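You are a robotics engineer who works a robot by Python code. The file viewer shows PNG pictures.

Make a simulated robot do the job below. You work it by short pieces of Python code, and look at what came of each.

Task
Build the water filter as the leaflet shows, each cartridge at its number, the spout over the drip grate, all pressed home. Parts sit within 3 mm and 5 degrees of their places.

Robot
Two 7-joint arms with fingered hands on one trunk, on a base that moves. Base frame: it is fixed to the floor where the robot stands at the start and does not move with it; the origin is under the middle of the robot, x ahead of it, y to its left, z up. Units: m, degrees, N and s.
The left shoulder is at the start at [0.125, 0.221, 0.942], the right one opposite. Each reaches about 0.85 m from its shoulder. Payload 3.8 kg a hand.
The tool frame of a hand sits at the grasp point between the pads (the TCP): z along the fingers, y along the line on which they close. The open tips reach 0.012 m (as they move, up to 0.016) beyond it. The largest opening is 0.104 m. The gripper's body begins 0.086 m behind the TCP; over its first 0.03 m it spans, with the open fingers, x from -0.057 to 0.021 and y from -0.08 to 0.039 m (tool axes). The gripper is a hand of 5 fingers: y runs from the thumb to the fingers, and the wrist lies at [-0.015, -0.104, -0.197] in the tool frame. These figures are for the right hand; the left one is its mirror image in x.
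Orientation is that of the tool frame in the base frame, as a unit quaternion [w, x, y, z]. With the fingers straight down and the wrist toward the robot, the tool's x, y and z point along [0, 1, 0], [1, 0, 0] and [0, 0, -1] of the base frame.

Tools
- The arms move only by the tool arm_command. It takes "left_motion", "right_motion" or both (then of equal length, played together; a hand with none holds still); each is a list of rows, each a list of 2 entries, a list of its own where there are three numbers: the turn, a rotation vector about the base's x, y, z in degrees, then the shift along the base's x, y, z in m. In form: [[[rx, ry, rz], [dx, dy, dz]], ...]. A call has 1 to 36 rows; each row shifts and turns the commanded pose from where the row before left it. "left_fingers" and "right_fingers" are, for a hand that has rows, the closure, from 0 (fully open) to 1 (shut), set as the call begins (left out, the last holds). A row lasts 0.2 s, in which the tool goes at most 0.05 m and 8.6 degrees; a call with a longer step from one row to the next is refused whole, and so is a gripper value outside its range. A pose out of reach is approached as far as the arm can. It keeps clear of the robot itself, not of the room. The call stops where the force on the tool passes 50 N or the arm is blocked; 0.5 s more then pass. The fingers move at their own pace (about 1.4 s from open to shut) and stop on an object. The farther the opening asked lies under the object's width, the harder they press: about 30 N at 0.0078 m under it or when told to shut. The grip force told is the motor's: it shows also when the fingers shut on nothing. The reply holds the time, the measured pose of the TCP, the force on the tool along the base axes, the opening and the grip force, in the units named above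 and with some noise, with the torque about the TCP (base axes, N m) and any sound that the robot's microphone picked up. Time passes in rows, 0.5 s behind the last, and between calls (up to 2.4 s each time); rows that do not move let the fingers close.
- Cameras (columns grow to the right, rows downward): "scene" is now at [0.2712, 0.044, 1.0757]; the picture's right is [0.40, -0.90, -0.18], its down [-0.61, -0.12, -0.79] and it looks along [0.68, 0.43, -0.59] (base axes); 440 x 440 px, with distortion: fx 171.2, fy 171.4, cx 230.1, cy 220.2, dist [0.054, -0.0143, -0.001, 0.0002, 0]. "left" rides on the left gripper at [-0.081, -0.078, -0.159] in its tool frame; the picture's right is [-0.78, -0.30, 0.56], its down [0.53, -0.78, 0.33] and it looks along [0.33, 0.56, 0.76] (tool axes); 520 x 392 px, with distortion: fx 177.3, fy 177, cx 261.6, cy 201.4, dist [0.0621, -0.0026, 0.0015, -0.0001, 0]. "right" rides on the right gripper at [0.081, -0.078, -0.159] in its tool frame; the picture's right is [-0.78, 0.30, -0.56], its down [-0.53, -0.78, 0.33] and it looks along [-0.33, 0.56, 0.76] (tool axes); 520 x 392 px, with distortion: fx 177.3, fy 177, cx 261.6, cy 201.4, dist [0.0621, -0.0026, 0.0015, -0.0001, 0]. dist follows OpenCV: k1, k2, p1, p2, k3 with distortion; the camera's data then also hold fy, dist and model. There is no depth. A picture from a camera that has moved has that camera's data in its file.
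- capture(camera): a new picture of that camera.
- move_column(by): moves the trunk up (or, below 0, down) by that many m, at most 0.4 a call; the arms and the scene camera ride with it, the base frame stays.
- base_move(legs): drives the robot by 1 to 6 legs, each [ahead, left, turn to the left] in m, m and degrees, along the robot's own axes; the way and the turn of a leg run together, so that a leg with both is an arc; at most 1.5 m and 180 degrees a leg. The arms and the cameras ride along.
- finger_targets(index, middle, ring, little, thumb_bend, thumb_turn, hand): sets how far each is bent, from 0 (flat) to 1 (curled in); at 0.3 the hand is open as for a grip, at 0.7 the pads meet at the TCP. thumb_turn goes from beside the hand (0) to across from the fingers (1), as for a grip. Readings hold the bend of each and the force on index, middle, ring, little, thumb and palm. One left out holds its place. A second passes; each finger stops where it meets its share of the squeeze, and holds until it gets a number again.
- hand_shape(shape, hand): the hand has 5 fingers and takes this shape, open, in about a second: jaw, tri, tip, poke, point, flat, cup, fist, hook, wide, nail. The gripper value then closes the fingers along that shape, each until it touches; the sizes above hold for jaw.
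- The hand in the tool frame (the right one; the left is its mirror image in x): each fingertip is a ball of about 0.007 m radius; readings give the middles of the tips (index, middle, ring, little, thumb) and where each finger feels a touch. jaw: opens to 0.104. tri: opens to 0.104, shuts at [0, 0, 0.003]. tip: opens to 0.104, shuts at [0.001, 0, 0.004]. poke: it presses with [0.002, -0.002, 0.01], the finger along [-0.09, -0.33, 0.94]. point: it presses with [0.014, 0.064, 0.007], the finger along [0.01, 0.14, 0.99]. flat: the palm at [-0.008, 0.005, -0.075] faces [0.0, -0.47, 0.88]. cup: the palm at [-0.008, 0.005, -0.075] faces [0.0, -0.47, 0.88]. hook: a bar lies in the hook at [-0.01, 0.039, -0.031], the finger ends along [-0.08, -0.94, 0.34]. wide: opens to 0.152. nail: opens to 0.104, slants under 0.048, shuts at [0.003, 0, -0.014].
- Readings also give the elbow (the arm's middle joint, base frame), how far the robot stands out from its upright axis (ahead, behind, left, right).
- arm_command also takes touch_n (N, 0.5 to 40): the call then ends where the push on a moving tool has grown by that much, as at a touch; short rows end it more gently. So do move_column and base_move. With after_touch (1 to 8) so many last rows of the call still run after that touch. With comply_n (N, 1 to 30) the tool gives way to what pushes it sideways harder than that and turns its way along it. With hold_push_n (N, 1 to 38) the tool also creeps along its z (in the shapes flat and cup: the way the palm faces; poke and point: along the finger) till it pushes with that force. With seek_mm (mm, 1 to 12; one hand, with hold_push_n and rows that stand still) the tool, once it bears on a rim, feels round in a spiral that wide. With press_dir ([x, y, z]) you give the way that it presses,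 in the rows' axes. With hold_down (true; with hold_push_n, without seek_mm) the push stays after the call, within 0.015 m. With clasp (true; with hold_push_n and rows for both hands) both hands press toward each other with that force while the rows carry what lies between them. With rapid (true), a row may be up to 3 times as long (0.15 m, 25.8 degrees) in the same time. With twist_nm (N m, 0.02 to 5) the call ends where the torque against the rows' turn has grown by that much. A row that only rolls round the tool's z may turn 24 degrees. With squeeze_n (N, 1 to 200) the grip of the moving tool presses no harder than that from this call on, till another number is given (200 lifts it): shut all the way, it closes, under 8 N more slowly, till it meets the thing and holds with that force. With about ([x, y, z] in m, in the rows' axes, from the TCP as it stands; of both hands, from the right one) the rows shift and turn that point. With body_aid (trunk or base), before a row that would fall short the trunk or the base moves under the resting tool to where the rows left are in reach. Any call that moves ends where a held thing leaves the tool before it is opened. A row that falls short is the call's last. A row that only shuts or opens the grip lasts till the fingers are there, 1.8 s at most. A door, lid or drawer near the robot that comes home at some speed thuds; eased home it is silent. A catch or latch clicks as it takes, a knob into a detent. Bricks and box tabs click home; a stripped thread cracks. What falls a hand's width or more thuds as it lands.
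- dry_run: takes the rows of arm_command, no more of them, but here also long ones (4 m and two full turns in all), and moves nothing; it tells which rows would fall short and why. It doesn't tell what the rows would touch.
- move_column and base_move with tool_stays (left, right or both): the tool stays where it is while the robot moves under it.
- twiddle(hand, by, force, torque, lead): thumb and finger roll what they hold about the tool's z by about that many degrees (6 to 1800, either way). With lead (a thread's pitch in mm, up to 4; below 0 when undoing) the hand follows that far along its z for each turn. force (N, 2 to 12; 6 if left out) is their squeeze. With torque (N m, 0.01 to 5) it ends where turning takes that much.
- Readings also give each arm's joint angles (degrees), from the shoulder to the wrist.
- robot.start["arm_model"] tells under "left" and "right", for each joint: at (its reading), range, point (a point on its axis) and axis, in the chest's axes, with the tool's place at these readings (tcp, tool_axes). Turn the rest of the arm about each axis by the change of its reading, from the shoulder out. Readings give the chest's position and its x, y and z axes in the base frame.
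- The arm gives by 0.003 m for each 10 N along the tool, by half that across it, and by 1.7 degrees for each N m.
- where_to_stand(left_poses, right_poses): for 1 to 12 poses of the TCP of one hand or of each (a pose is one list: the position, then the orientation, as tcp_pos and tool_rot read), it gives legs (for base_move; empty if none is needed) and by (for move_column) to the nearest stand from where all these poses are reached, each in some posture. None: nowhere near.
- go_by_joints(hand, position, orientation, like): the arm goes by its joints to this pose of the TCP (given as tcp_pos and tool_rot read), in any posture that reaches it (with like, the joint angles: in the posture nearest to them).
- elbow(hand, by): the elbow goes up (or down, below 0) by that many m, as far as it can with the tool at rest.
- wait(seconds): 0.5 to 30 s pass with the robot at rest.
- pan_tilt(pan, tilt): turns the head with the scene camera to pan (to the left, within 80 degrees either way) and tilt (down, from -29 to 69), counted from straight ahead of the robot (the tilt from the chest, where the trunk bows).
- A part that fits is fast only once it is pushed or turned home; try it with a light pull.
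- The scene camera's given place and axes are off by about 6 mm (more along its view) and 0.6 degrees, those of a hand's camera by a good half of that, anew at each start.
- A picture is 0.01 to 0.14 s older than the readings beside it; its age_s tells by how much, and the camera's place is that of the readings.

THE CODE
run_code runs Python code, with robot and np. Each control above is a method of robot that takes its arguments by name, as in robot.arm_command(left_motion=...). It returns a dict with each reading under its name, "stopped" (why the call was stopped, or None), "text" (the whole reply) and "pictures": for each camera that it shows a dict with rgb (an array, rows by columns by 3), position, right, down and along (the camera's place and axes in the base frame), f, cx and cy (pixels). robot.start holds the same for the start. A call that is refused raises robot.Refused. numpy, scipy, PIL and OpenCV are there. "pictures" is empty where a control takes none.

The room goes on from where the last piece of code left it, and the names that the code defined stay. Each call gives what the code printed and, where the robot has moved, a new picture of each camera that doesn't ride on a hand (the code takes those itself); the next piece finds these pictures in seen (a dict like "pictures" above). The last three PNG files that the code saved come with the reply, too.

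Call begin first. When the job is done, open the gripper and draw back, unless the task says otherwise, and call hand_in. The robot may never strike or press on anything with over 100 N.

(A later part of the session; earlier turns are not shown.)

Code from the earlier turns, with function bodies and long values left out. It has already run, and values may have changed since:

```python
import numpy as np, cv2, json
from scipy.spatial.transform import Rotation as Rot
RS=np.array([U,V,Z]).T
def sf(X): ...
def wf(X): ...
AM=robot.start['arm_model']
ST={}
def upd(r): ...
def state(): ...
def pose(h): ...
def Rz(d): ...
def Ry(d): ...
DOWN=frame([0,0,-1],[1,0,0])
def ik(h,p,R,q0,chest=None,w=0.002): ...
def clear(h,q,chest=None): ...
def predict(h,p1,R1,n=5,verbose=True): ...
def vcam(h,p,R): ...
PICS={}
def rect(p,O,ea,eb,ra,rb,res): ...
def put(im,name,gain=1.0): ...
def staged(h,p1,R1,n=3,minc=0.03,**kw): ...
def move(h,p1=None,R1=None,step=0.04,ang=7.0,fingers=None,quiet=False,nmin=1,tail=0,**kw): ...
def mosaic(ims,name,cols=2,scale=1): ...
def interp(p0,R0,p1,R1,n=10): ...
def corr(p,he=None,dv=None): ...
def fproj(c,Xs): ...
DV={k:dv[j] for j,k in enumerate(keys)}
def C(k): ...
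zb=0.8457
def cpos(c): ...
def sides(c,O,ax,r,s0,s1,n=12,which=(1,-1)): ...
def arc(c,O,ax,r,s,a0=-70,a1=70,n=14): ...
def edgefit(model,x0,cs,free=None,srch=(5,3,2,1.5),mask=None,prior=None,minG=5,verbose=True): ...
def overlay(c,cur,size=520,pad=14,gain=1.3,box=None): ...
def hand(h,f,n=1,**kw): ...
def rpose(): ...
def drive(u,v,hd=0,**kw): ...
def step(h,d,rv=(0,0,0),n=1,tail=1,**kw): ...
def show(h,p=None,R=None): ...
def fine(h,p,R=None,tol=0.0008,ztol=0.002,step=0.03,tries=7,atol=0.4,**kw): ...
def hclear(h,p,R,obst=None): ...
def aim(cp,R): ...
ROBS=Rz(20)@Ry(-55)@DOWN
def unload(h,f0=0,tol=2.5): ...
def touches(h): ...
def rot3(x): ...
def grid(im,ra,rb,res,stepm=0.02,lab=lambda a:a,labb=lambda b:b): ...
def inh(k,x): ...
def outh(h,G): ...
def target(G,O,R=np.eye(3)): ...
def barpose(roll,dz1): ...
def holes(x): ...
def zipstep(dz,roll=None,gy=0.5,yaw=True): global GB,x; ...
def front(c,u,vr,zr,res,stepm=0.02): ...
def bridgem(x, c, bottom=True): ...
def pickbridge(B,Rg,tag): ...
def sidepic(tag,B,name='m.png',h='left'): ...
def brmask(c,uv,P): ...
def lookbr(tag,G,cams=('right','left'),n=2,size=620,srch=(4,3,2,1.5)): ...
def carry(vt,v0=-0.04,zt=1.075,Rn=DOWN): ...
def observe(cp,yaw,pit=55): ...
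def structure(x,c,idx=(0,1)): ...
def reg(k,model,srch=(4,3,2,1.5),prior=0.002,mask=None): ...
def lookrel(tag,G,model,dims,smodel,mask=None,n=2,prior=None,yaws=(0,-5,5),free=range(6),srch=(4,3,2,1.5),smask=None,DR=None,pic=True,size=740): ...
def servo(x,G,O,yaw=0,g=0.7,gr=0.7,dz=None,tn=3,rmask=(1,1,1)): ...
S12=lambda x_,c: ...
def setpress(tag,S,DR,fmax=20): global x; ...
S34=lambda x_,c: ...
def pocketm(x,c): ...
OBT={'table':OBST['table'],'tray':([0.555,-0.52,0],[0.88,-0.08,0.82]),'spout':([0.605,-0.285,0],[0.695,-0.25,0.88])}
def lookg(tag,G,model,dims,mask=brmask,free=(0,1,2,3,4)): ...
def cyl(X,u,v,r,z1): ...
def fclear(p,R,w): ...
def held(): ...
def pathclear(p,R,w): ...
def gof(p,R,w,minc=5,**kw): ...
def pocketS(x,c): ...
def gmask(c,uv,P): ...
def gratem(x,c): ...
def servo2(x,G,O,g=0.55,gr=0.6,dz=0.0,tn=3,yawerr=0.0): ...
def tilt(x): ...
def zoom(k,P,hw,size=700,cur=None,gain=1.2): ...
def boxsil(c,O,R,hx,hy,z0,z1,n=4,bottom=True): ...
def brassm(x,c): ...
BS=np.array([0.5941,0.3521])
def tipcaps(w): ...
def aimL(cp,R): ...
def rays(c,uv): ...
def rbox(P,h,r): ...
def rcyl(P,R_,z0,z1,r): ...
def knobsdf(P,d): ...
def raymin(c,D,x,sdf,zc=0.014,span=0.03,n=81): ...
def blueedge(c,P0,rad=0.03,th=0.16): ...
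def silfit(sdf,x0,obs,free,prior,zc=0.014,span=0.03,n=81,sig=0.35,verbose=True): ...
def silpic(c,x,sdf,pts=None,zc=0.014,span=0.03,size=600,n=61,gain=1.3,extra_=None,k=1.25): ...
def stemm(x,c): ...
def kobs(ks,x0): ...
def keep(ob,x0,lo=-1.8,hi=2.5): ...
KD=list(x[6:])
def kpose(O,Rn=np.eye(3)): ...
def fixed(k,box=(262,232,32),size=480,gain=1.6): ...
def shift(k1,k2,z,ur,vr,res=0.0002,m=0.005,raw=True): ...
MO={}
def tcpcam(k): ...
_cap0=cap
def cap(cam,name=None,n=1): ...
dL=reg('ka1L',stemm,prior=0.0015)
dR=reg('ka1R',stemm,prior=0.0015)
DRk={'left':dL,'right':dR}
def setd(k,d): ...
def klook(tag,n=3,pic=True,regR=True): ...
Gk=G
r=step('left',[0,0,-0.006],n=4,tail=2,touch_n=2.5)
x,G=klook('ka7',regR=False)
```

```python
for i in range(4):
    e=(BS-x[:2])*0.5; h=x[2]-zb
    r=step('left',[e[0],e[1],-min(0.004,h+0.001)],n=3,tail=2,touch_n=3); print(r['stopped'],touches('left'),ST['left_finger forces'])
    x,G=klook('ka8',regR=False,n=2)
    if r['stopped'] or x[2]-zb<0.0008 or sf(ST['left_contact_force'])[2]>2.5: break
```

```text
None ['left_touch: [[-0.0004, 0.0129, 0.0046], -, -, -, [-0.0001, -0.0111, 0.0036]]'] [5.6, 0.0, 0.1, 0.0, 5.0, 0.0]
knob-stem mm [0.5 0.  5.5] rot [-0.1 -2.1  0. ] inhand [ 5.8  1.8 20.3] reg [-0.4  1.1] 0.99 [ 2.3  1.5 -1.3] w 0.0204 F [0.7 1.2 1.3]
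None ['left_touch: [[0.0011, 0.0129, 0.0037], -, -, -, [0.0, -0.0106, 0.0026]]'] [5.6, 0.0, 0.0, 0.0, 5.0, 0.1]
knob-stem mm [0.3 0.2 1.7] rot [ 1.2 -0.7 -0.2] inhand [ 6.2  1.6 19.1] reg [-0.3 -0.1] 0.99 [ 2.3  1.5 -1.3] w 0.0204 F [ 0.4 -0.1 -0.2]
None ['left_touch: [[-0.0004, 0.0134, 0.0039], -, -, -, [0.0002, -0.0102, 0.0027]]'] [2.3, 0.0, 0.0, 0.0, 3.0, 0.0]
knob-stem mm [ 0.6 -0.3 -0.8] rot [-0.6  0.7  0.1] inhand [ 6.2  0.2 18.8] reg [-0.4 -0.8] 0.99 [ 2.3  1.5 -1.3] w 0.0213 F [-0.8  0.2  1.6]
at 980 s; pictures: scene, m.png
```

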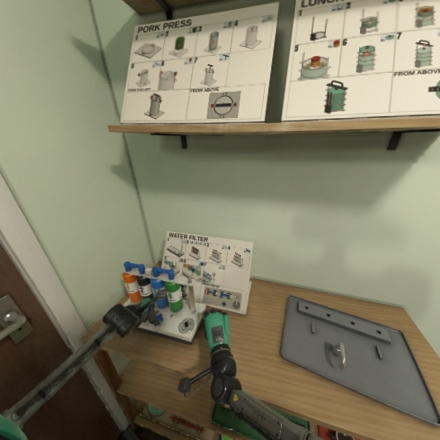

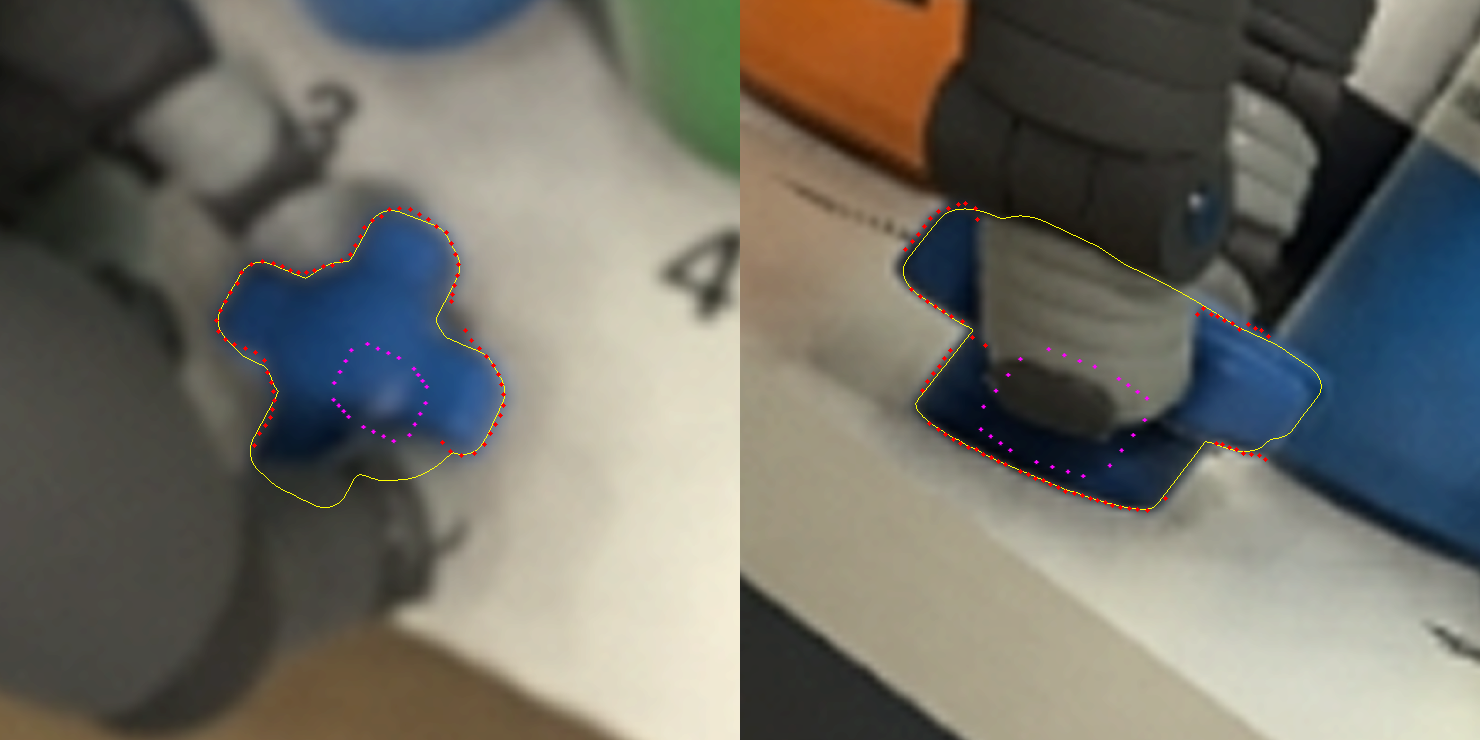

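```python
p,Rr=pose('left'); pseat=p.copy(); print(fclear(p,Rr,0.029))
hand('left',0.71,n=3)
step('left',[0,0,0.024],n=5,tail=1,touch_n=4); show('left')
hand('left',0.96,n=4,squeeze_n=10)
Ktop=np.array([BS[0],BS[1],zb+0.0266])+dL
tips_=np.array(ST['left_fingertips'])[[0,4]].mean(0); pt=Ktop+[0,0,0.0085+0.005]-Rr@tips_-Rr@np.array([0,0.001,0]); print(pt)
fine('left',pt,Rr,step=0.006,touch_n=3,tries=2)
r=step('left',[0,0,-0.014],n=10,tail=2,touch_n=6); print(r['stopped']); show('left'); print(touches('left'))
cap('right','kb1R',2); setd('kb1R',DRk['right']); x_=np.r_[BS[0],BS[1],zb,0,0,0,KD]
mosaic([silpic(C('kb1R'),x_,knobsdf,None,k=2.6,size=740,gain=1.6)],'m.png',cols=1)
```

```text
{'post': 74.4, 'cart': 6.8, 'bar': 47.9, 'bridge': 54.3}
left closure 0.71 w 0.0289 g 0.1 ff [0.1, 0.1, 0.1, 0.0, 0.0, 0.0] F [ 0.5 -0.8 -0.2] stop None
   tips [[-0.8, 21.8, 4.7], [9.5, -3.5, -47.3], [23.2, -7.5, -56.2], [36.2, -7.0, -61.7], [0.4, -23.0, 3.3]] bend [0.58, 0.94, 0.95, 0.96, 0.58, 1.0]
left at [0.594  0.35   0.8882]   F [0.6 0.2 0.3] M [-0.03 -0.03 -0.02] w 0.0289 g 0.0 q [-12, 41, 2, 108, 16, -59, 70] clr 0.148 
left closure 0.96 w 0.0041 g 0.1 ff [0.1, 0.1, 0.1, 0.0, 0.0, 0.1] F [ 0.1  0.9 -0.4] stop None
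   tips [[-0.8, 8.7, 3.6], [8.1, -4.1, -46.6], [23.6, -7.5, -55.4], [35.3, -8.2, -61.3], [0.3, -10.0, 2.8]] bend [0.67, 0.93, 0.95, 0.96, 0.68, 1.0]
[0.5929 0.3527 0.888 ]
left at [0.5934 0.3522 0.8893] err [ 0.5 -0.5  1.3] rot [0. 0. 0.] F [ 0.1  0.  -0.1] M [0.03 0.01 0.03] w 0.0038 g 0.0 q [-12, 41, 2, 108, 16, -58, 70] clr 0.148 
  >> heard: snap / stopped in row 7 (left hand): the force on the tool changed by as much as was asked; the commanded pose now lies on the row's line, as far along as the tool got
stopped in row 7 (left hand): the force on the tool changed by as much as was asked; the commanded pose now lies on the row's line, as far along as the tool got
left at [0.594  0.3549 0.8825]   F [-0.5  0.3  1.6] M [ 0.01  0.   -0.02] w 0.0035 g 0.0 q [-12, 40, 2, 107, 16, -58, 69] clr 0.143 STOP stopped in row 7 (left hand): the force on the tool changed by as much as was asked; the commanded pose now lies on the row's line, as far along as the tool got
['left_touch: [[0.005, 0.0112, 0.0114], -, -, -, [0.0055, -0.0127, 0.0112]]']
at 988 s; pictures: scene, m.png
```

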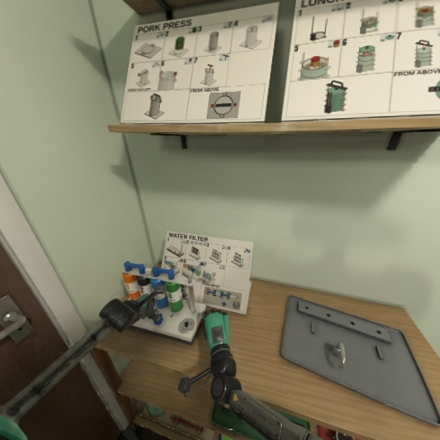

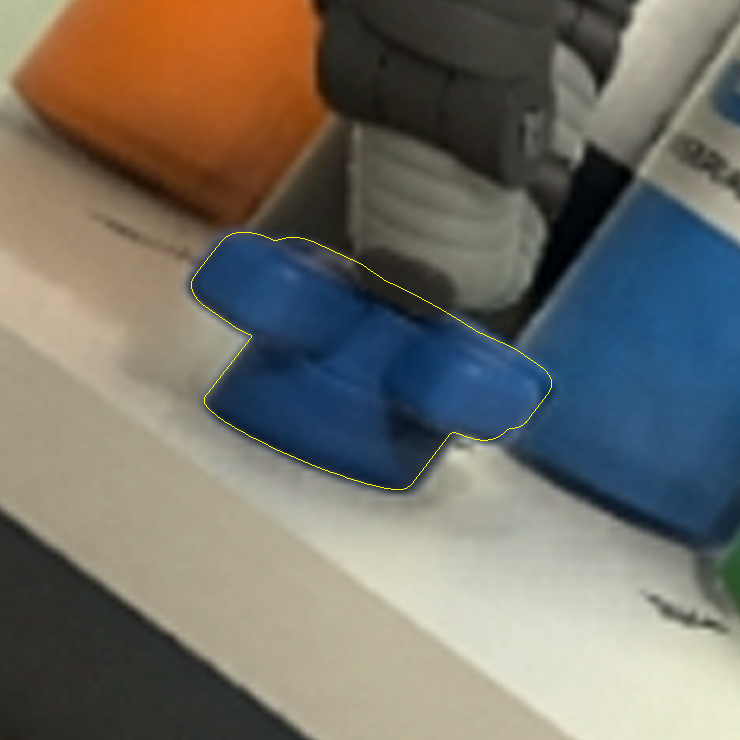

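```python
r=step('left',[0,0,-0.008],n=8,tail=2,touch_n=11); show('left'); print(touches('left'))
unload('left'); step('left',[0,0,0.012],n=3,tail=0)
hand('left',0.8,n=2)
p,Rr=pose('left'); gof(np.array([.572,.375,.905]),Rr,0.02,step=0.015,tries=1)
for cam in ('left','right'): cap(cam,'kb2'+cam[0].upper(),3)
s,q=shift('ka1L','kb2L',zb,(.610,.634),(.308,.332),res=0.0001,m=0.004); setd('kb2L',dL+np.r_[s/1000,0]); setd('kb2R',DRk['right'])
ob=keep(kobs(('kb2L','kb2R'),x_),x_,-2,2.5); x=silfit(knobsdf,x_,ob,range(6),[0.002]*3+[0.05]*3+[0.001]*8); print(((x[:3]-x_[:3])*1000).round(1),np.degrees(x[3:6]).round(1))
mosaic([silpic(c,x,knobsdf,uv,k=1.8 if c['cam']=='left' else 2.4,size=740,gain=1.5) for c,uv in ob],'m.png'); put(np.asarray(C('kb2L')['rgb']),'a.png')
```

```text
>> stopped in row 8 (left hand): the force on the tool changed by as much as was asked; the commanded pose now lies on the row's line, as far along as the tool got
left at [0.5941 0.3545 0.8824]   F [0.5 0.2 2.9] M [-0.03 -0.01 -0.04] w 0.004 g 0.0 q [-12, 40, 2, 107, 16, -58, 69] clr 0.142 STOP stopped in row 8 (left hand): the force on the tool changed by as much as was asked; the commanded pose now lies on the row's line, as far along as the tool got
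['left_touch: [-, -, -, -, [0.0059, -0.012, 0.0112]]']
left at [0.5917 0.3541 0.8828]   F [-0.3  0.1  0.5] M [ 0.03 -0.01  0.01] w 0.0036 g 0.0 q [-13, 40, 2, 107, 16, -58, 69] clr 0.142 
left closure 0.8 w 0.0194 g 0.0 ff [0.0, 0.0, 0.0, 0.0, 0.1, 0.1] F [-0.8  0.2  0.8] stop None
   tips [[0.0, 16.6, 4.3], [8.1, -4.1, -46.6], [24.9, -8.4, -54.9], [35.7, -7.9, -62.4], [0.2, -17.4, 3.6]] bend [0.62, 0.93, 0.95, 0.96, 0.63, 1.0]
left at [0.5738 0.3754 0.9052] err [1.8 0.4 0.2] rot [ 0.  -0.  -0.1] F [-0.6 -0.5  0.4] M [ 0.01 -0.02 -0.01] w 0.0194 g 0.0 q [-19, 43, 9, 111, 20, -58, 68] clr 0.151 
sil n 193 med 0.14 inl 0.95 sd [0.17 0.2  0.1  8.99 8.42 7.09]
[0.3 0.3 0. ] [ 0.3 -1.2  0. ]
at 995 s; pictures: scene, m.png, a.png
```

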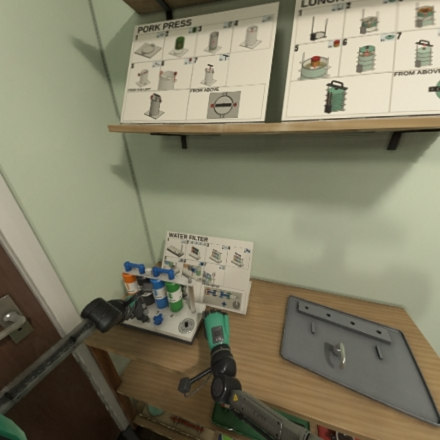

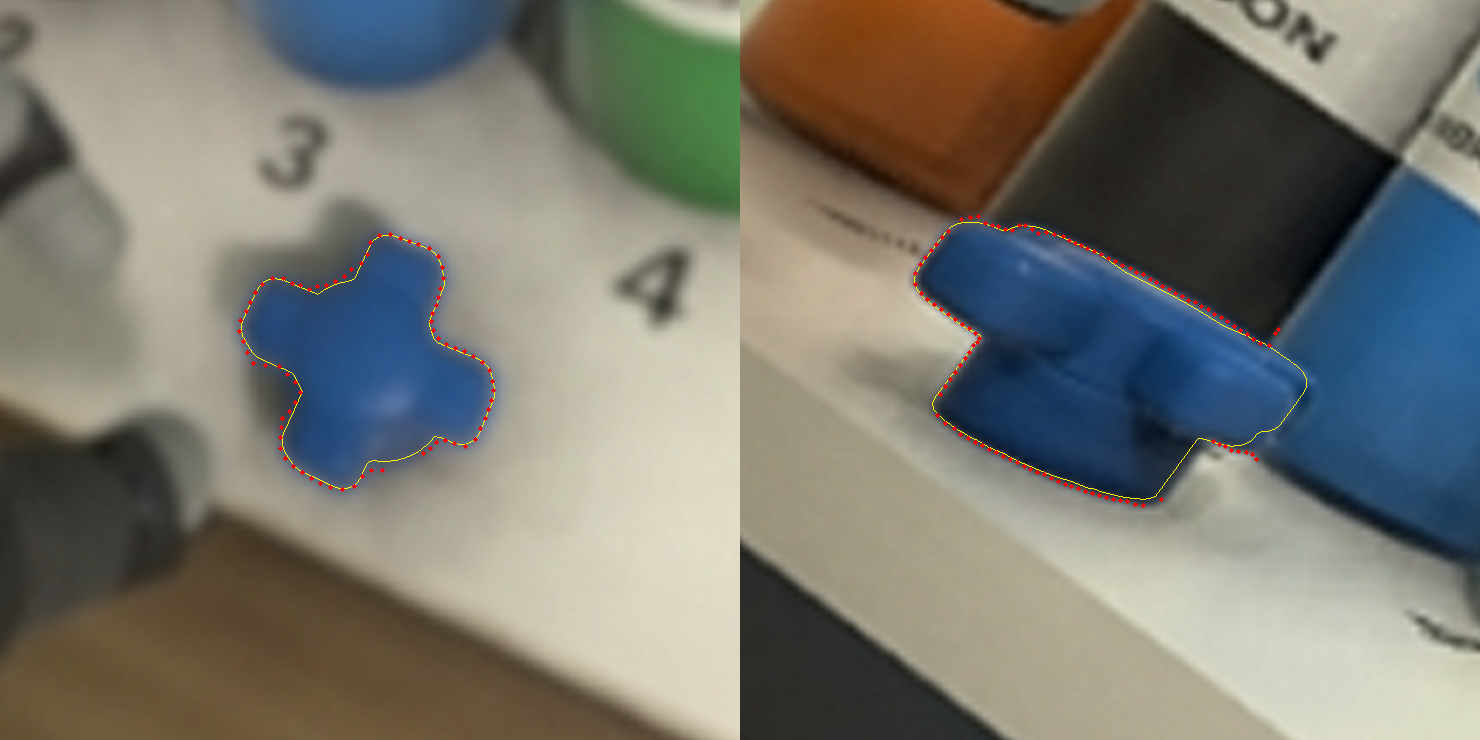

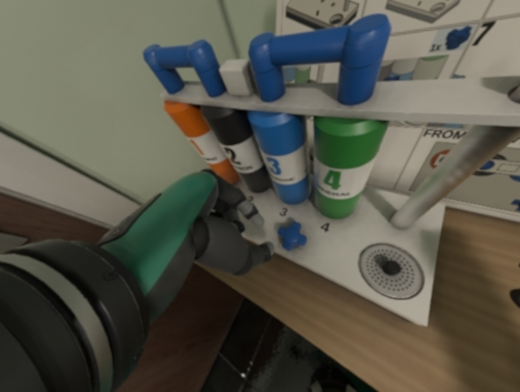

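```python
print(ST['trunk travel left (down, up)'],sf(ST['chest position']),rpose())
cp0=sf(ST['chest position']); ca0=np.array(ST['chest axes']); (ru,rv_),rh=rpose()
def chestat(u,v,dz=0,hd=0):
    o=cp0-np.array([ru,rv_,0]); return (wf(np.array([u,v,dz])+Rz(hd)@o),(Rz(hd)@ca0.T).T)
def best(h,p,R,ch):
    lim=np.array(AM[h]['range']); out=[]
    for q0 in ([0,20,0,100,0,-70,70],[40,50,-70,100,-40,-60,100],[80,40,-120,100,20,-50,130],[40,50,-60,90,90,-40,-10],[30,60,-70,110,-90,-50,130],[60,60,-100,100,100,-40,-60],[0,-10,30,100,-30,-80,60]):
        q,ep,er=ik(h,np.array(p),R,q0,ch)
        if ep<0.001 and er<0.5: out.append((round(float(np.minimum(q-lim[:,0],lim[:,1]-q).min())),q.round().astype(int).tolist(),min(clear(h,q,ch).values())))
    return sorted(out,reverse=True)[:2]
for h,yw,stands in (('left',90,[(0.145,-0.04),(0.145,0.05)]),('left',-90,[(0.145,-0.04),(0.145,-0.12)]),('right',90,[(0.145,-0.04),(0.145,0.05),(0.145,0.12)])):
    for u_,v_ in stands:
        for dz in (0,-0.15):
            print(h,yw,u_,v_,dz,best(h,[.64,.2465,1.09],Rz(yw)@DOWN,chestat(u_,v_,dz)))
```

```text
[-0.375, 0.081] [ 0.1203 -0.045   1.3047] (array([ 0.1415, -0.0433]), 0.09999999999999787)
left 90 0.145 -0.04 0 [(6, [101, 45, -105, 95, 71, -109, 136], np.float64(0.074)), (1, [92, 46, -94, 95, 65, -114, 134], np.float64(0.074))]
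left 90 0.145 -0.04 -0.15 [(1, [125, 40, -114, 90, 87, -114, 127], np.float64(0.074)), (1, [125, 40, -114, 90, 87, -114, 127], np.float64(0.074))]
left 90 0.145 0.05 0 [(1, [97, 32, -100, 90, 74, -114, 144], np.float64(0.074)), (1, [97, 32, -100, 90, 74, -114, 144], np.float64(0.074))]
left 90 0.145 0.05 -0.15 [(1, [125, 27, -114, 85, 95, -114, 136], np.float64(0.074)), (1, [125, 27, -114, 85, 95, -114, 136], np.float64(0.074))]
left -90 0.145 -0.04 0 [(35, [85, 60, -84, 78, -57, 80, 104], np.float64(0.065)), (35, [83, 60, -82, 77, 122, -80, -76], np.float64(0.065))]
left -90 0.145 -0.04 -0.15 [(20, [100, 56, -81, 72, -55, 95, 113], np.float64(0.065)), (19, [99, 56, -78, 72, 124, -96, -67], np.float64(0.065))]
left -90 0.145 -0.12 0 [(27, [84, 62, -81, 66, 123, -88, -87], np.float64(0.065)), (27, [84, 62, -82, 66, -57, 88, 93], np.float64(0.065))]
left -90 0.145 -0.12 -0.15 [(12, [101, 58, -81, 59, -56, 103, 102], np.float64(0.065)), (11, [131, 52, -136, 59, -26, 92, 90], np.float64(0.065))]
right 90 0.145 -0.04 0 []
right 90 0.145 -0.04 -0.15 []
right 90 0.145 0.05 0 [(18, [88, -5, -88, 52, 109, -60, -39], np.float64(0.065)), (18, [85, -5, -83, 52, -77, 62, 141], np.float64(0.065))]
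right 90 0.145 0.05 -0.15 [(14, [110, -9, -97, 43, -46, 67, 139], np.float64(0.065)), (14, [103, -9, -82, 43, 116, -72, -38], np.float64(0.065))]
right 90 0.145 0.12 0 [(32, [88, 9, -89, 67, 109, -59, -38], np.float64(0.065)), (31, [79, 8, -74, 67, 94, -68, -36], np.float64(0.065))]
right 90 0.145 0.12 -0.15 [(29, [102, 6, -83, 61, 117, -72, -35], np.float64(0.065)), (29, [99, 6, -78, 61, 112, -74, -34], np.float64(0.065))]
at 995 s; pictures: none, as the robot has not moved
```

```python
p,Rr=pose('left'); move('left',[0.545,0.35,0.96],Rr,step=0.025,quiet=True)
pr,Rq=pose('right'); move('right',pr+[-0.03,-0.06,0.05],Rq,quiet=True); move('right',[0.59,-0.143,0.97],ROBS,quiet=True)
staged('left',[0.55,0.25,1.085],DOWN,3)
r=upd(robot.hand_shape(shape='tri',hand='left')); hand('left',0.3,n=2)
Rr=Rz(0)@Ry(-50)@DOWN; p=aimL([0.50,0.17,1.15],Rr); print(p,fclear(p,Rr,0.08)); predict('left',p,Rr)
```

```text
left at [0.5484 0.2515 1.0877] err [-1.6  1.5  2.7] 0.6 F [ 0.5 -0.3  1.1] w 0.0194 g 0.1 q [-3, 74, 5, 134, 54, -74, 43] 
{'wall': 0.1, 'handle': 0.143, 'back': 0.367, 'wshelf': 0.202, 'table': 0.352}
left closure 0.3 w 0.073 g 0.1 ff [0.1, 0.0, 0.0, 0.0, 0.0, 0.0] F [-0.7 -0.   0. ] stop None
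   tips [[-8.2, 42.7, 3.6], [9.1, 43.3, 3.4], [24.9, -8.4, -54.9], [35.7, -7.9, -62.4], [-0.3, -44.0, 3.0]] bend [0.42, 0.42, 0.95, 0.96, 0.42, 0.99]
[0.6719 0.251  1.1075] {'post': 41.7, 'cart': 78.6, 'bar': 59.8, 'bridge': 58.6}
pred left [ -9.  40.   1. 125.  -7. -29.  46.] err 0.0 {'wall': 0.107, 'handle': 0.122, 'back': 0.32, 'wshelf': 0.203, 'table': 0.302}
at 1004 s; pictures: scene
```

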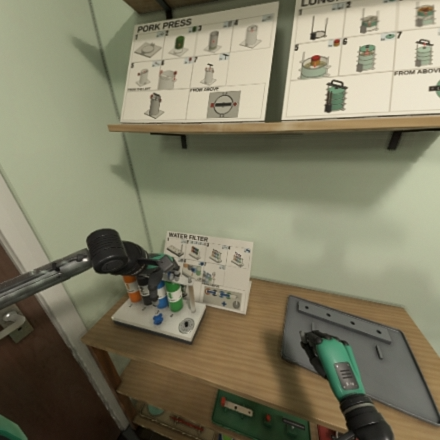

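```python
Rr=Ry(-50)@DOWN; p=aimL([0.49,0.17,1.13],Rr); print(p,fclear(p,Rr,0.073))
staged('left',p,Rr,2,step=0.025)
cap('left','lf9',4); put(np.asarray(C('lf9')['rgb']),'a.png')
print(list(PICS.keys())[:60])
c=C('lf9'); ea=np.array([0,-1,0]); eb=-np.array([np.sin(np.radians(15)),0,np.cos(np.radians(15))])
put(rect(c,np.array([0.735,0.0,0.80]),ea,eb,(-0.45,-0.05),(-0.33,0.0),0.0003),'b.png',1.1)
```

```text
[0.6619 0.251  1.0875] {'post': 27.7, 'cart': 65.6, 'bar': 43.2, 'bridge': 52.9}
left at [0.6635 0.2498 1.0893] err [ 1.5 -1.2  1.8] 0.4 F [-1.4 -0.1  0.3] w 0.073 g 0.1 q [-13, 38, 2, 125, -9, -27, 46] 
{'wall': 0.201, 'handle': 0.167, 'back': 0.33, 'wshelf': 0.234, 'table': 0.29}
['leafR', 'leafL', 'leafL2', 'bL0', 'bL1', 'bL2', 'bL4', 'bR0', 'bR1', 'bR2', 'bR3', 'bR4', 'tR0', 'tR1', 'tR2', 'tR3', 'c4a', 'c4aR', 'c4b', 'c4c', 'c4d', 'c4e', 'p4R', 'p4L', 'h4R', 'h4L', 'i4R', 'i4L', 'j4R', 'j4L', 'k4R', 'k4L', 'c3b', 'c3e', 'p3R', 'p3L', 'j3R', 'j3L', 'k3R', 'k3L', 'c2b', 'c2e', 'p2R', 'p2L', 'j2R', 'j2L', 'k2R', 'k2L', 'c1b', 'c1e', 'p1R', 'p1L', 'j1R', 'j1L', 's1', 's1R', 's2', 's3', 'sp1', 'sp2']
at 1006 s; pictures: scene, a.png, b.png
```

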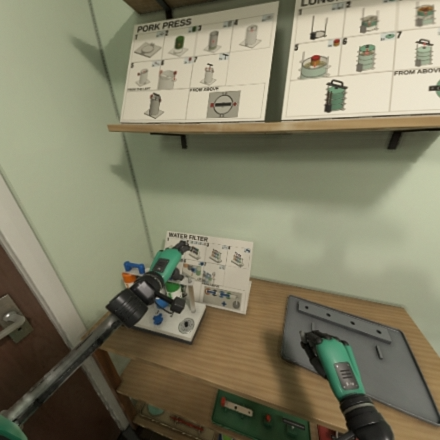

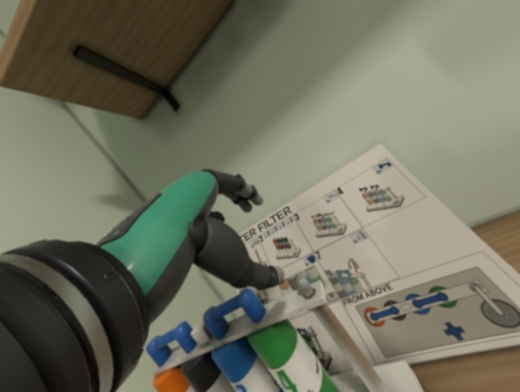

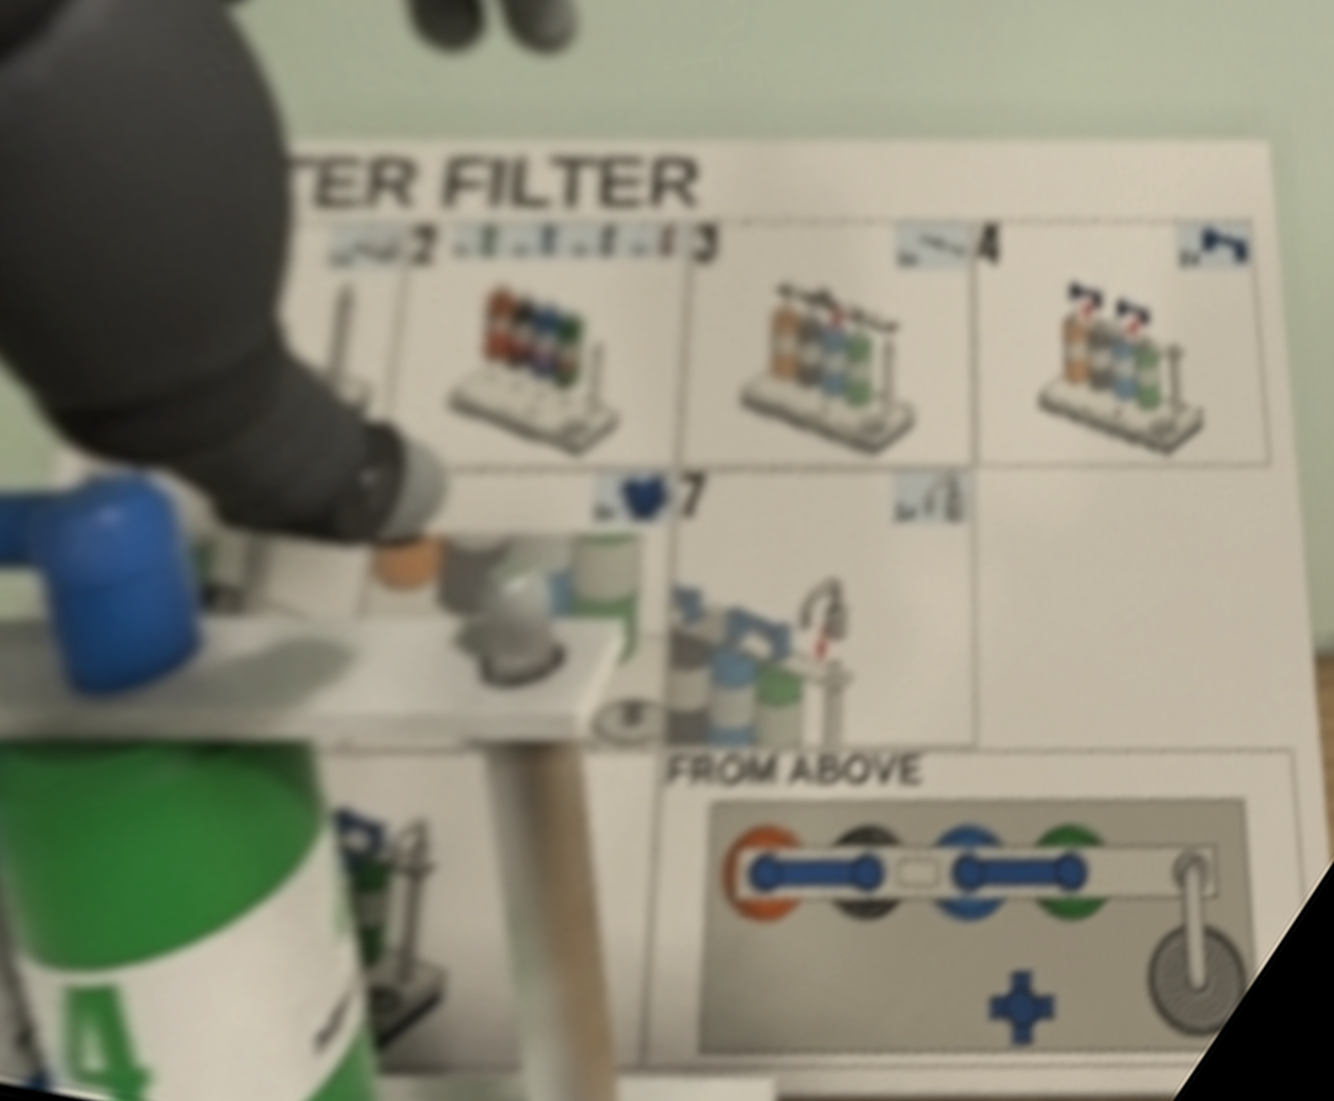

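```python
staged('left',[0.60,0.21,1.09],DOWN,2,step=0.025)
drive(0.145,-0.37); state()
Rr=Rz(-35)@Ry(-55)@DOWN; p=aimL([.55,-.13,.90],Rr); print(p,hclear('left',p,Rr,OBT)); predict('left',p,Rr)
c=vcam('left',p,Rr); print(fproj(c,np.array([[.678,-.269,.84],[.62,-.26,.85]])).round(0).tolist())
for cp,yaw,pit in [([.54,-.43,.90],45,55),([.50,-.42,.90],35,55),([.56,-.42,.92],40,50)]:
    Rr=Rz(yaw)@Ry(-pit)@DOWN; p=aim(cp,Rr); c=vcam('right',p,Rr); print(cp,yaw,p,round(hclear('right',p,Rr,OBT),3),fproj(c,np.array([[.678,-.269,.84],[.62,-.26,.85]])).round(0).tolist()); predict('right',p,Rr)
```

```text
left at [0.5987 0.2098 1.0883] err [-1.3 -0.2 -1.7] 0.6 F [ 1.  -0.6  0.7] w 0.073 g 0.1 q [24, 55, -17, 126, 43, -87, 38] 
{'wall': 0.15, 'handle': 0.119, 'back': 0.318, 'wshelf': 0.165, 'table': 0.354}
robot (array([ 0.1506, -0.3783]), 0.3999999999999986) stop None out [0.526, 0.379, 0.536, 0.519]
[ 0.7398 -0.164   0.8727] 0.03925427827217791
pred left [ 31.  36. -56.  50.  18.  43.  32.] err 0.0 {'wall': 0.485, 'handle': 0.432, 'back': 0.238, 'wshelf': 0.208, 'table': 0.05}
[[398.0, 197.0], [485.0, 170.0]]
[0.54, -0.43, 0.9] 45 [ 0.721  -0.3635  0.8727] 0.026 [[162.0, 205.0], [97.0, 171.0]]
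pred right [  60.   22. -117.   61.  -90.  -48.  171.] err 0.0141 {'wall': 1.01, 'handle': 0.973, 'back': 0.254, 'wshelf': 0.306, 'table': 0.057}
[0.5, -0.42, 0.9] 35 [ 0.6898 -0.386   0.8727] 0.034 [[162.0, 199.0], [108.0, 172.0]]
pred right [ 41.  30. -89.  71. -99. -40. 156.] err 0.0 {'wall': 1.02, 'handle': 0.968, 'back': 0.288, 'wshelf': 0.384, 'table': 0.05}
[0.56, -0.42, 0.92] 40 [ 0.7438 -0.3715  0.8775] 0.048 [[129.0, 199.0], [28.0, 161.0]]
pred right [  57.   23. -106.   59.  -94.  -37.  171.] err 0.0002 {'wall': 1.014, 'handle': 0.974, 'back': 0.226, 'wshelf': 0.316, 'table': 0.074}
at 1012 s; pictures: scene
```

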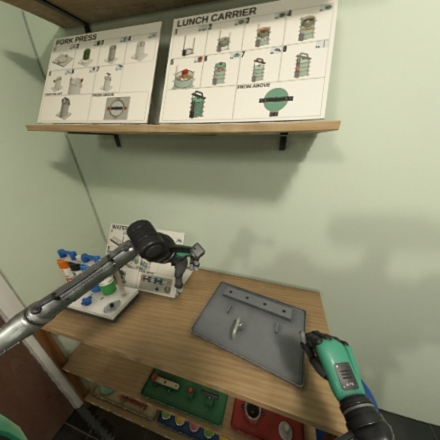

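```python
Rr=Rz(35)@Ry(-55)@DOWN; p=aim([.50,-.42,.90],Rr)
print(min(hclear('right',a_,b_,OBT) for a_,b_ in interp(*pose('right'),p+[0,0,0.03],Rr)))
staged('right',p+[0,0,0.03],Rr,2); move('right',p,Rr,step=0.02,touch_n=5,tail=1)
cap('right','so1R',3)
Rr=Rz(-15)@Ry(-25)@DOWN; p=np.array([.68,-.15,.87]); print(hclear('left',p,Rr,OBT))
staged('left',p+[0,0,0.05],Rr,3); move('left',p,Rr,step=0.02,touch_n=5,tail=1); cap('left','so1L',3)
move('left',[.66,-.17,.93],DOWN,step=0.025,tail=1); cap('left','so2L',3)
move('left',[.65,-.265,.93],Rz(-8)@DOWN,step=0.025,tail=1); cap('left','so3L',3)
mosaic([zoom(k,[.65,-.265,.845],hw,size=600) for k,hw in (('so1R',60),('so1L',60),('so2L',55),('so3L',45))],'m.png')
```

```text
0.06184547854872623
right at [ 0.6899 -0.3866  0.9054] err [ 0.1 -0.6  2.7] 0.4 F [ 0.2 -0.2  0. ] w 0.0963 g 0.0 q [39, 34, -83, 80, -96, -35, 149] 
{'wall': 1.019, 'handle': 0.965, 'back': 0.289, 'wshelf': 0.39, 'table': 0.082}
right at [ 0.6903 -0.3862  0.8725] err [ 0.5 -0.2 -0.2] 0.3 F [-0.5  0.   0.5] w 0.0963 g 0.1 q [40, 30, -86, 71, -102, -39, 157] 
0.04331538935183258
left at [ 0.6801 -0.149   0.9214] err [0.1 1.  1.4] 0.3 F [-0.1  0.3  0.4] w 0.073 g 0.0 q [7, 45, -25, 103, 21, -28, 25] 
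{'wall': 0.521, 'handle': 0.464, 'back': 0.278, 'wshelf': 0.333, 'table': 0.168}
left at [ 0.6801 -0.1517  0.87  ] err [ 0.1 -1.7  0. ] 0.2 F [ 0.  -0.1  0.1] w 0.073 g 0.0 q [6, 40, -27, 95, 18, -21, 23] 
left at [ 0.6577 -0.1665  0.9319] err [-2.3  3.5  1.9] 0.4 F [ 0.3 -0.  -0.3] w 0.073 g 0.1 q [19, 34, -27, 104, 20, -71, 32] 
left at [ 0.6539 -0.265   0.9307] err [ 3.9 -0.   0.7] 0.3 F [ 0.  -0.9  0.2] w 0.073 g 0.0 q [24, 26, -36, 102, 17, -73, 31]
at 1025 s; pictures: scene, m.png
```

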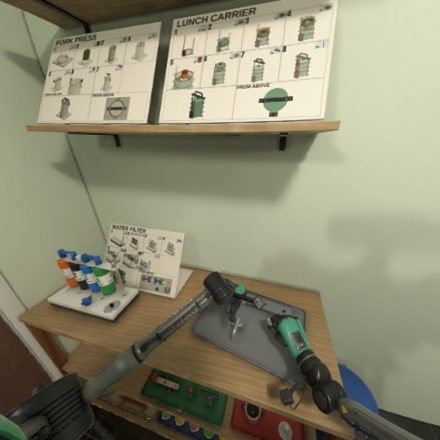

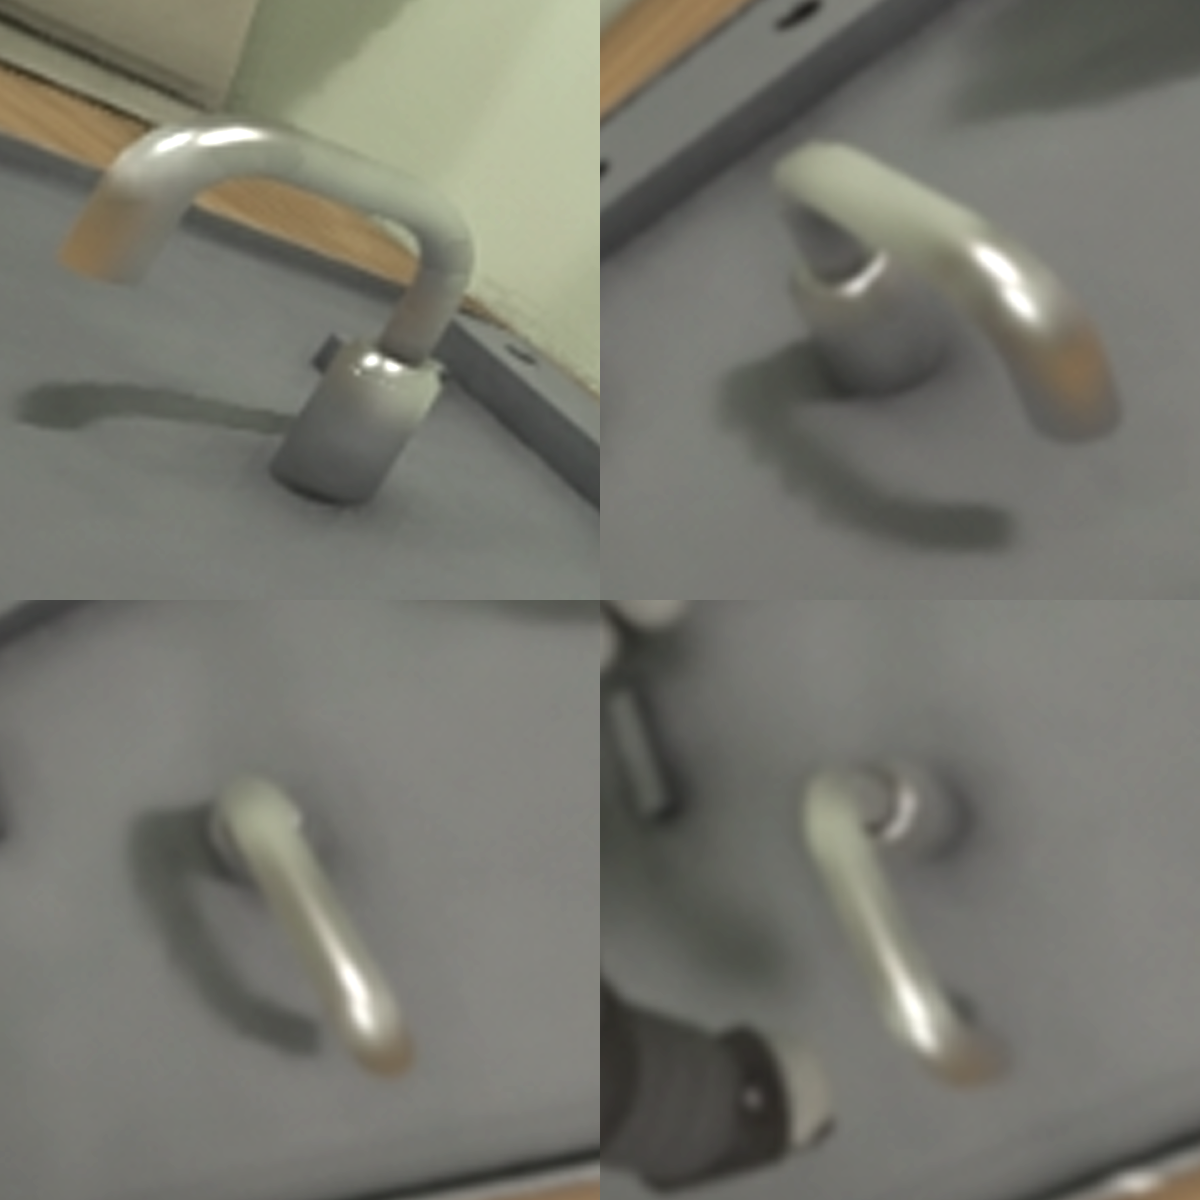

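```python
def spline(d):
    rc,Hc,r,H,L_,rb,Ho=d; S=[]
    z=np.linspace(Hc+0.004,H-rb,7); S.append((np.c_[0*z,0*z,z],np.tile([0,0,1.],(7,1))))
    a=np.radians(np.linspace(10,80,6)); S.append((np.c_[-rb+rb*np.cos(a),0*a,H-rb+rb*np.sin(a)],np.c_[-np.sin(a),0*a,np.cos(a)]))
    xx=np.linspace(-rb,-L_+rb,10); S.append((np.c_[xx,0*xx,H+0*xx],np.tile([-1.,0,0],(10,1))))
    a=np.radians(np.linspace(100,170,6)); S.append((np.c_[-L_+rb+rb*np.cos(a),0*a,H-rb+rb*np.sin(a)],np.c_[-np.sin(a),0*a,np.cos(a)]))
    z=np.linspace(H-rb,Ho+0.002,6); S.append((np.c_[-L_+0*z,0*z,z],np.tile([0,0,-1.],(6,1))))
    return np.vstack([s[0] for s in S]),np.vstack([s[1] for s in S])
def spoutsdf(P,d):
    rc,Hc,r,H,L_,rb,Ho=d
    q=np.stack([np.abs(P[...,0]+L_/2)-(L_/2-rb),P[...,2]-(H-rb)],-1); pl=np.linalg.norm(np.maximum(q,0),axis=-1)+np.minimum(q.max(-1),0)-rb
    t=np.hypot(pl,P[...,1])-r; t=np.maximum(t,np.where(P[...,0]<-L_/2,Ho,Hc-0.003)-P[...,2])
    return np.minimum(t,rcyl(P,rc,0,Hc,0.001))
def spoutm(x,c):
    O=np.array(x[:3]); Rr=rot3(x[3:6]); d=x[6:]; rc,Hc,r,H,L_,rb,Ho=d; P,T=spline(d); P=O+P@Rr.T; T=T@Rr.T; cp=cpos(c)
    W=cp-P; W=W-(W*T).sum(1,keepdims=True)*T; dd=np.linalg.norm(W,axis=1,keepdims=True); W/=dd; N=np.cross(T,W); ca=np.minimum(r/dd,0.99); sa=np.sqrt(1-ca**2)
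    cur=[(P+r*(W*ca+sg*N*sa),T) for sg in (1,-1)]; ax=Rr[:,2]
    cur+=sides(c,O,ax,rc,0.002,Hc-0.005,9)+arc(c,O,ax,rc,0,-65,65,10)+arc(c,O+Rr@[-L_,0,0],ax,r,Ho,-60,60,5)
    return cur
def visible(x):
    def m(c,uv,P):
        cp=cpos(c); D=cp-P; dist=np.linalg.norm(D,axis=1,keepdims=True); D=D/dist; t=np.linspace(0.004,0.09,44)
        S=spoutsdf((P[:,None]+D[:,None]*t[None,:,None]-np.array(x[:3]))@rot3(x[3:6]),x[6:]).min(1); return S>-0.0006
    return m
x0=np.array([.678,-.269,.8035,0,0,np.radians(-8.5),0.011,0.033,0.0058,0.068,0.059,0.014,0.038])
ks=('so1R','so1L','so2L','so3L'); cs=[C(k) for k in ks]
xs=edgefit(spoutm,x0,cs,free=[0,1,2,5],srch=(7,5,3),mask=visible(x0),prior=[0.006]*3+[0.1]*3+[0.003]*7)
xs=edgefit(spoutm,xs,cs,free=[0,1,2,5,6,8,9,10,11,12],srch=(4,3,2,1.5),mask=visible(xs),prior=[0.004]*3+[0.1]*3+[0.003]*7)
print(xs[:3],np.degrees(xs[3:6]),(xs[6:]*1000).round(2))
mosaic([overlay(c,spoutm(xs,c),600,pad=10,gain=1.2) for c in cs],'m.png')
```

```text
fit n 303 med px 1.1 inl 0.32 sd mm [0.08 0.11 0.13 2.43]
fit n 259 med px 0.52 inl 0.54 sd mm [0.19 0.1  0.3  2.55 0.23 0.05 0.33 0.23 0.57 0.34]
[ 0.6741 -0.2705  0.8054] [ 0.      0.     -8.6631] [ 9.5  33.    5.34 66.7  58.81 16.49 34.43]
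at 1025 s; pictures: m.png
```

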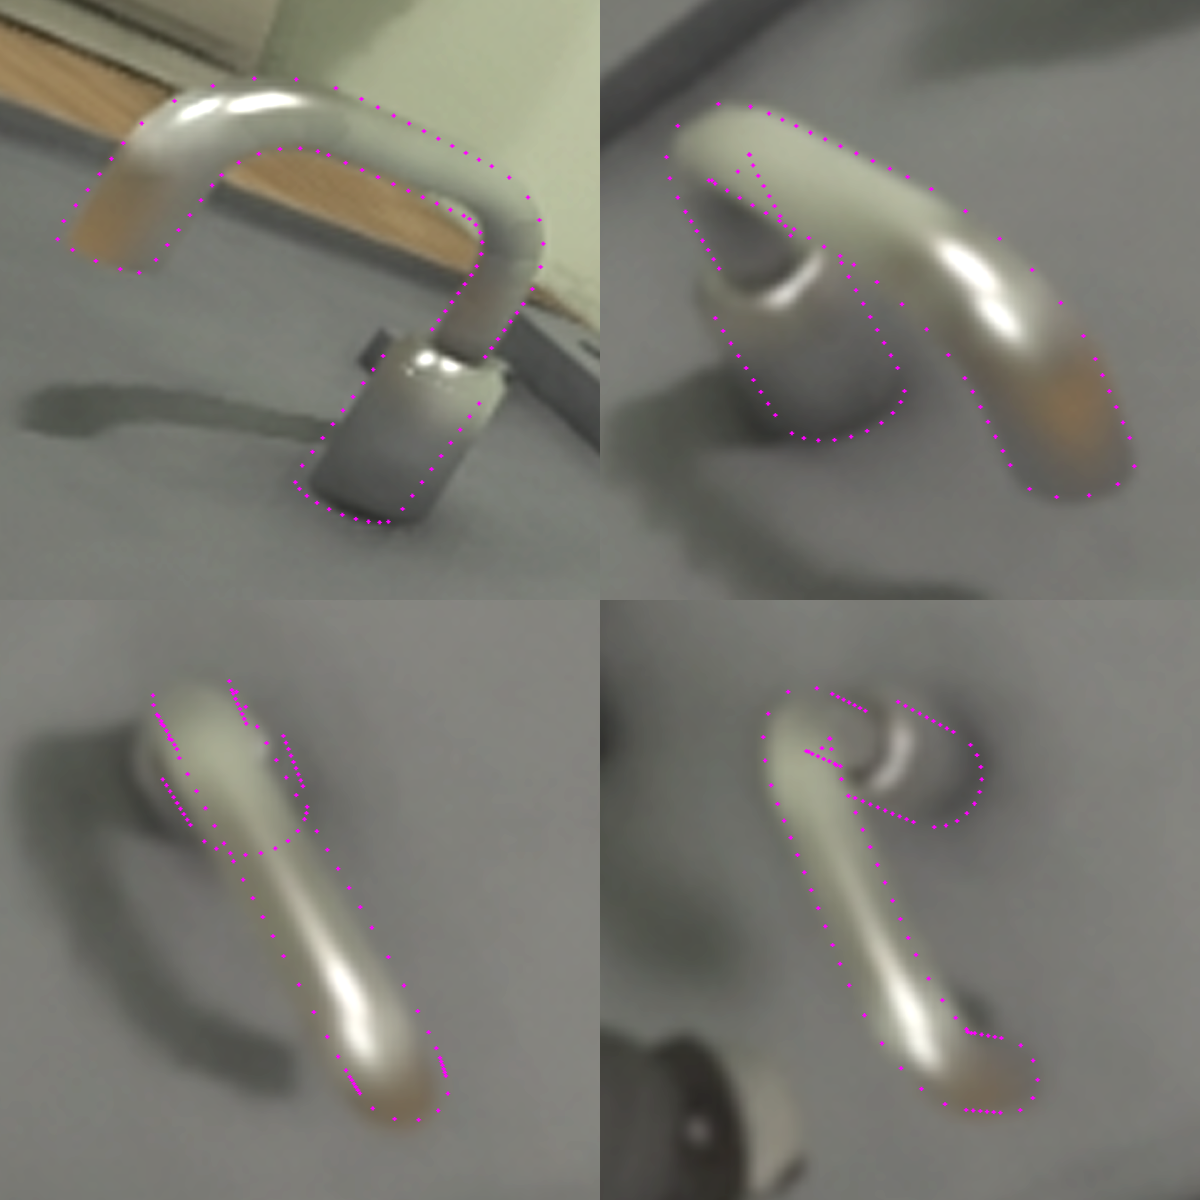

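```python
x0=np.array([.678,-.270,.804,0,np.radians(-3),np.radians(-8.5),0.011,0.033,0.0055,0.068,0.059,0.016,0.036])
xs2=edgefit(spoutm,x0,cs,free=[0,1,2,3,4,5],srch=(5,3),mask=visible(x0),prior=[0.006]*3+[0.1]*3+[0.003]*7)
xs2=edgefit(spoutm,xs2,cs,free=[0,1,2,3,4,5,6,8,9,10,11,12],srch=(4,3,2,1.5),mask=visible(xs2),prior=[0.004]*3+[0.1]*3+[0.003]*7)
print(xs2[:3],np.degrees(xs2[3:6]),(xs2[6:]*1000).round(2))
mosaic([overlay(c,spoutm(xs2,c),600,pad=10,gain=1.2) for c in cs],'m.png')
ea=Rz(-8.6)@np.array([1,0,0]); ra=(-0.075,0.025); rb=(-0.085,0.01)
ims=[grid(rect(C(k),np.array([.677,-.2705,.803]),ea,np.array([0,0,-1]),ra,rb,0.00014),ra,rb,0.00014,0.01) for k in ('so1R','so1L')]
mosaic(ims,'b.png')
```

```text
fit n 292 med px 0.65 inl 0.48 sd mm [0.18 0.16 0.13 3.67 3.87 2.48]
fit n 307 med px 0.45 inl 0.56 sd mm [0.17 0.11 0.16 2.35 4.53 2.43 0.08 0.04 0.23 0.16 0.41 0.34]
[ 0.676  -0.2735  0.8065] [-2.9967 -3.3985 -8.7283] [10.87 33.    5.43 68.23 57.91 16.93 37.3 ]
at 1025 s; pictures: m.png, b.png
```

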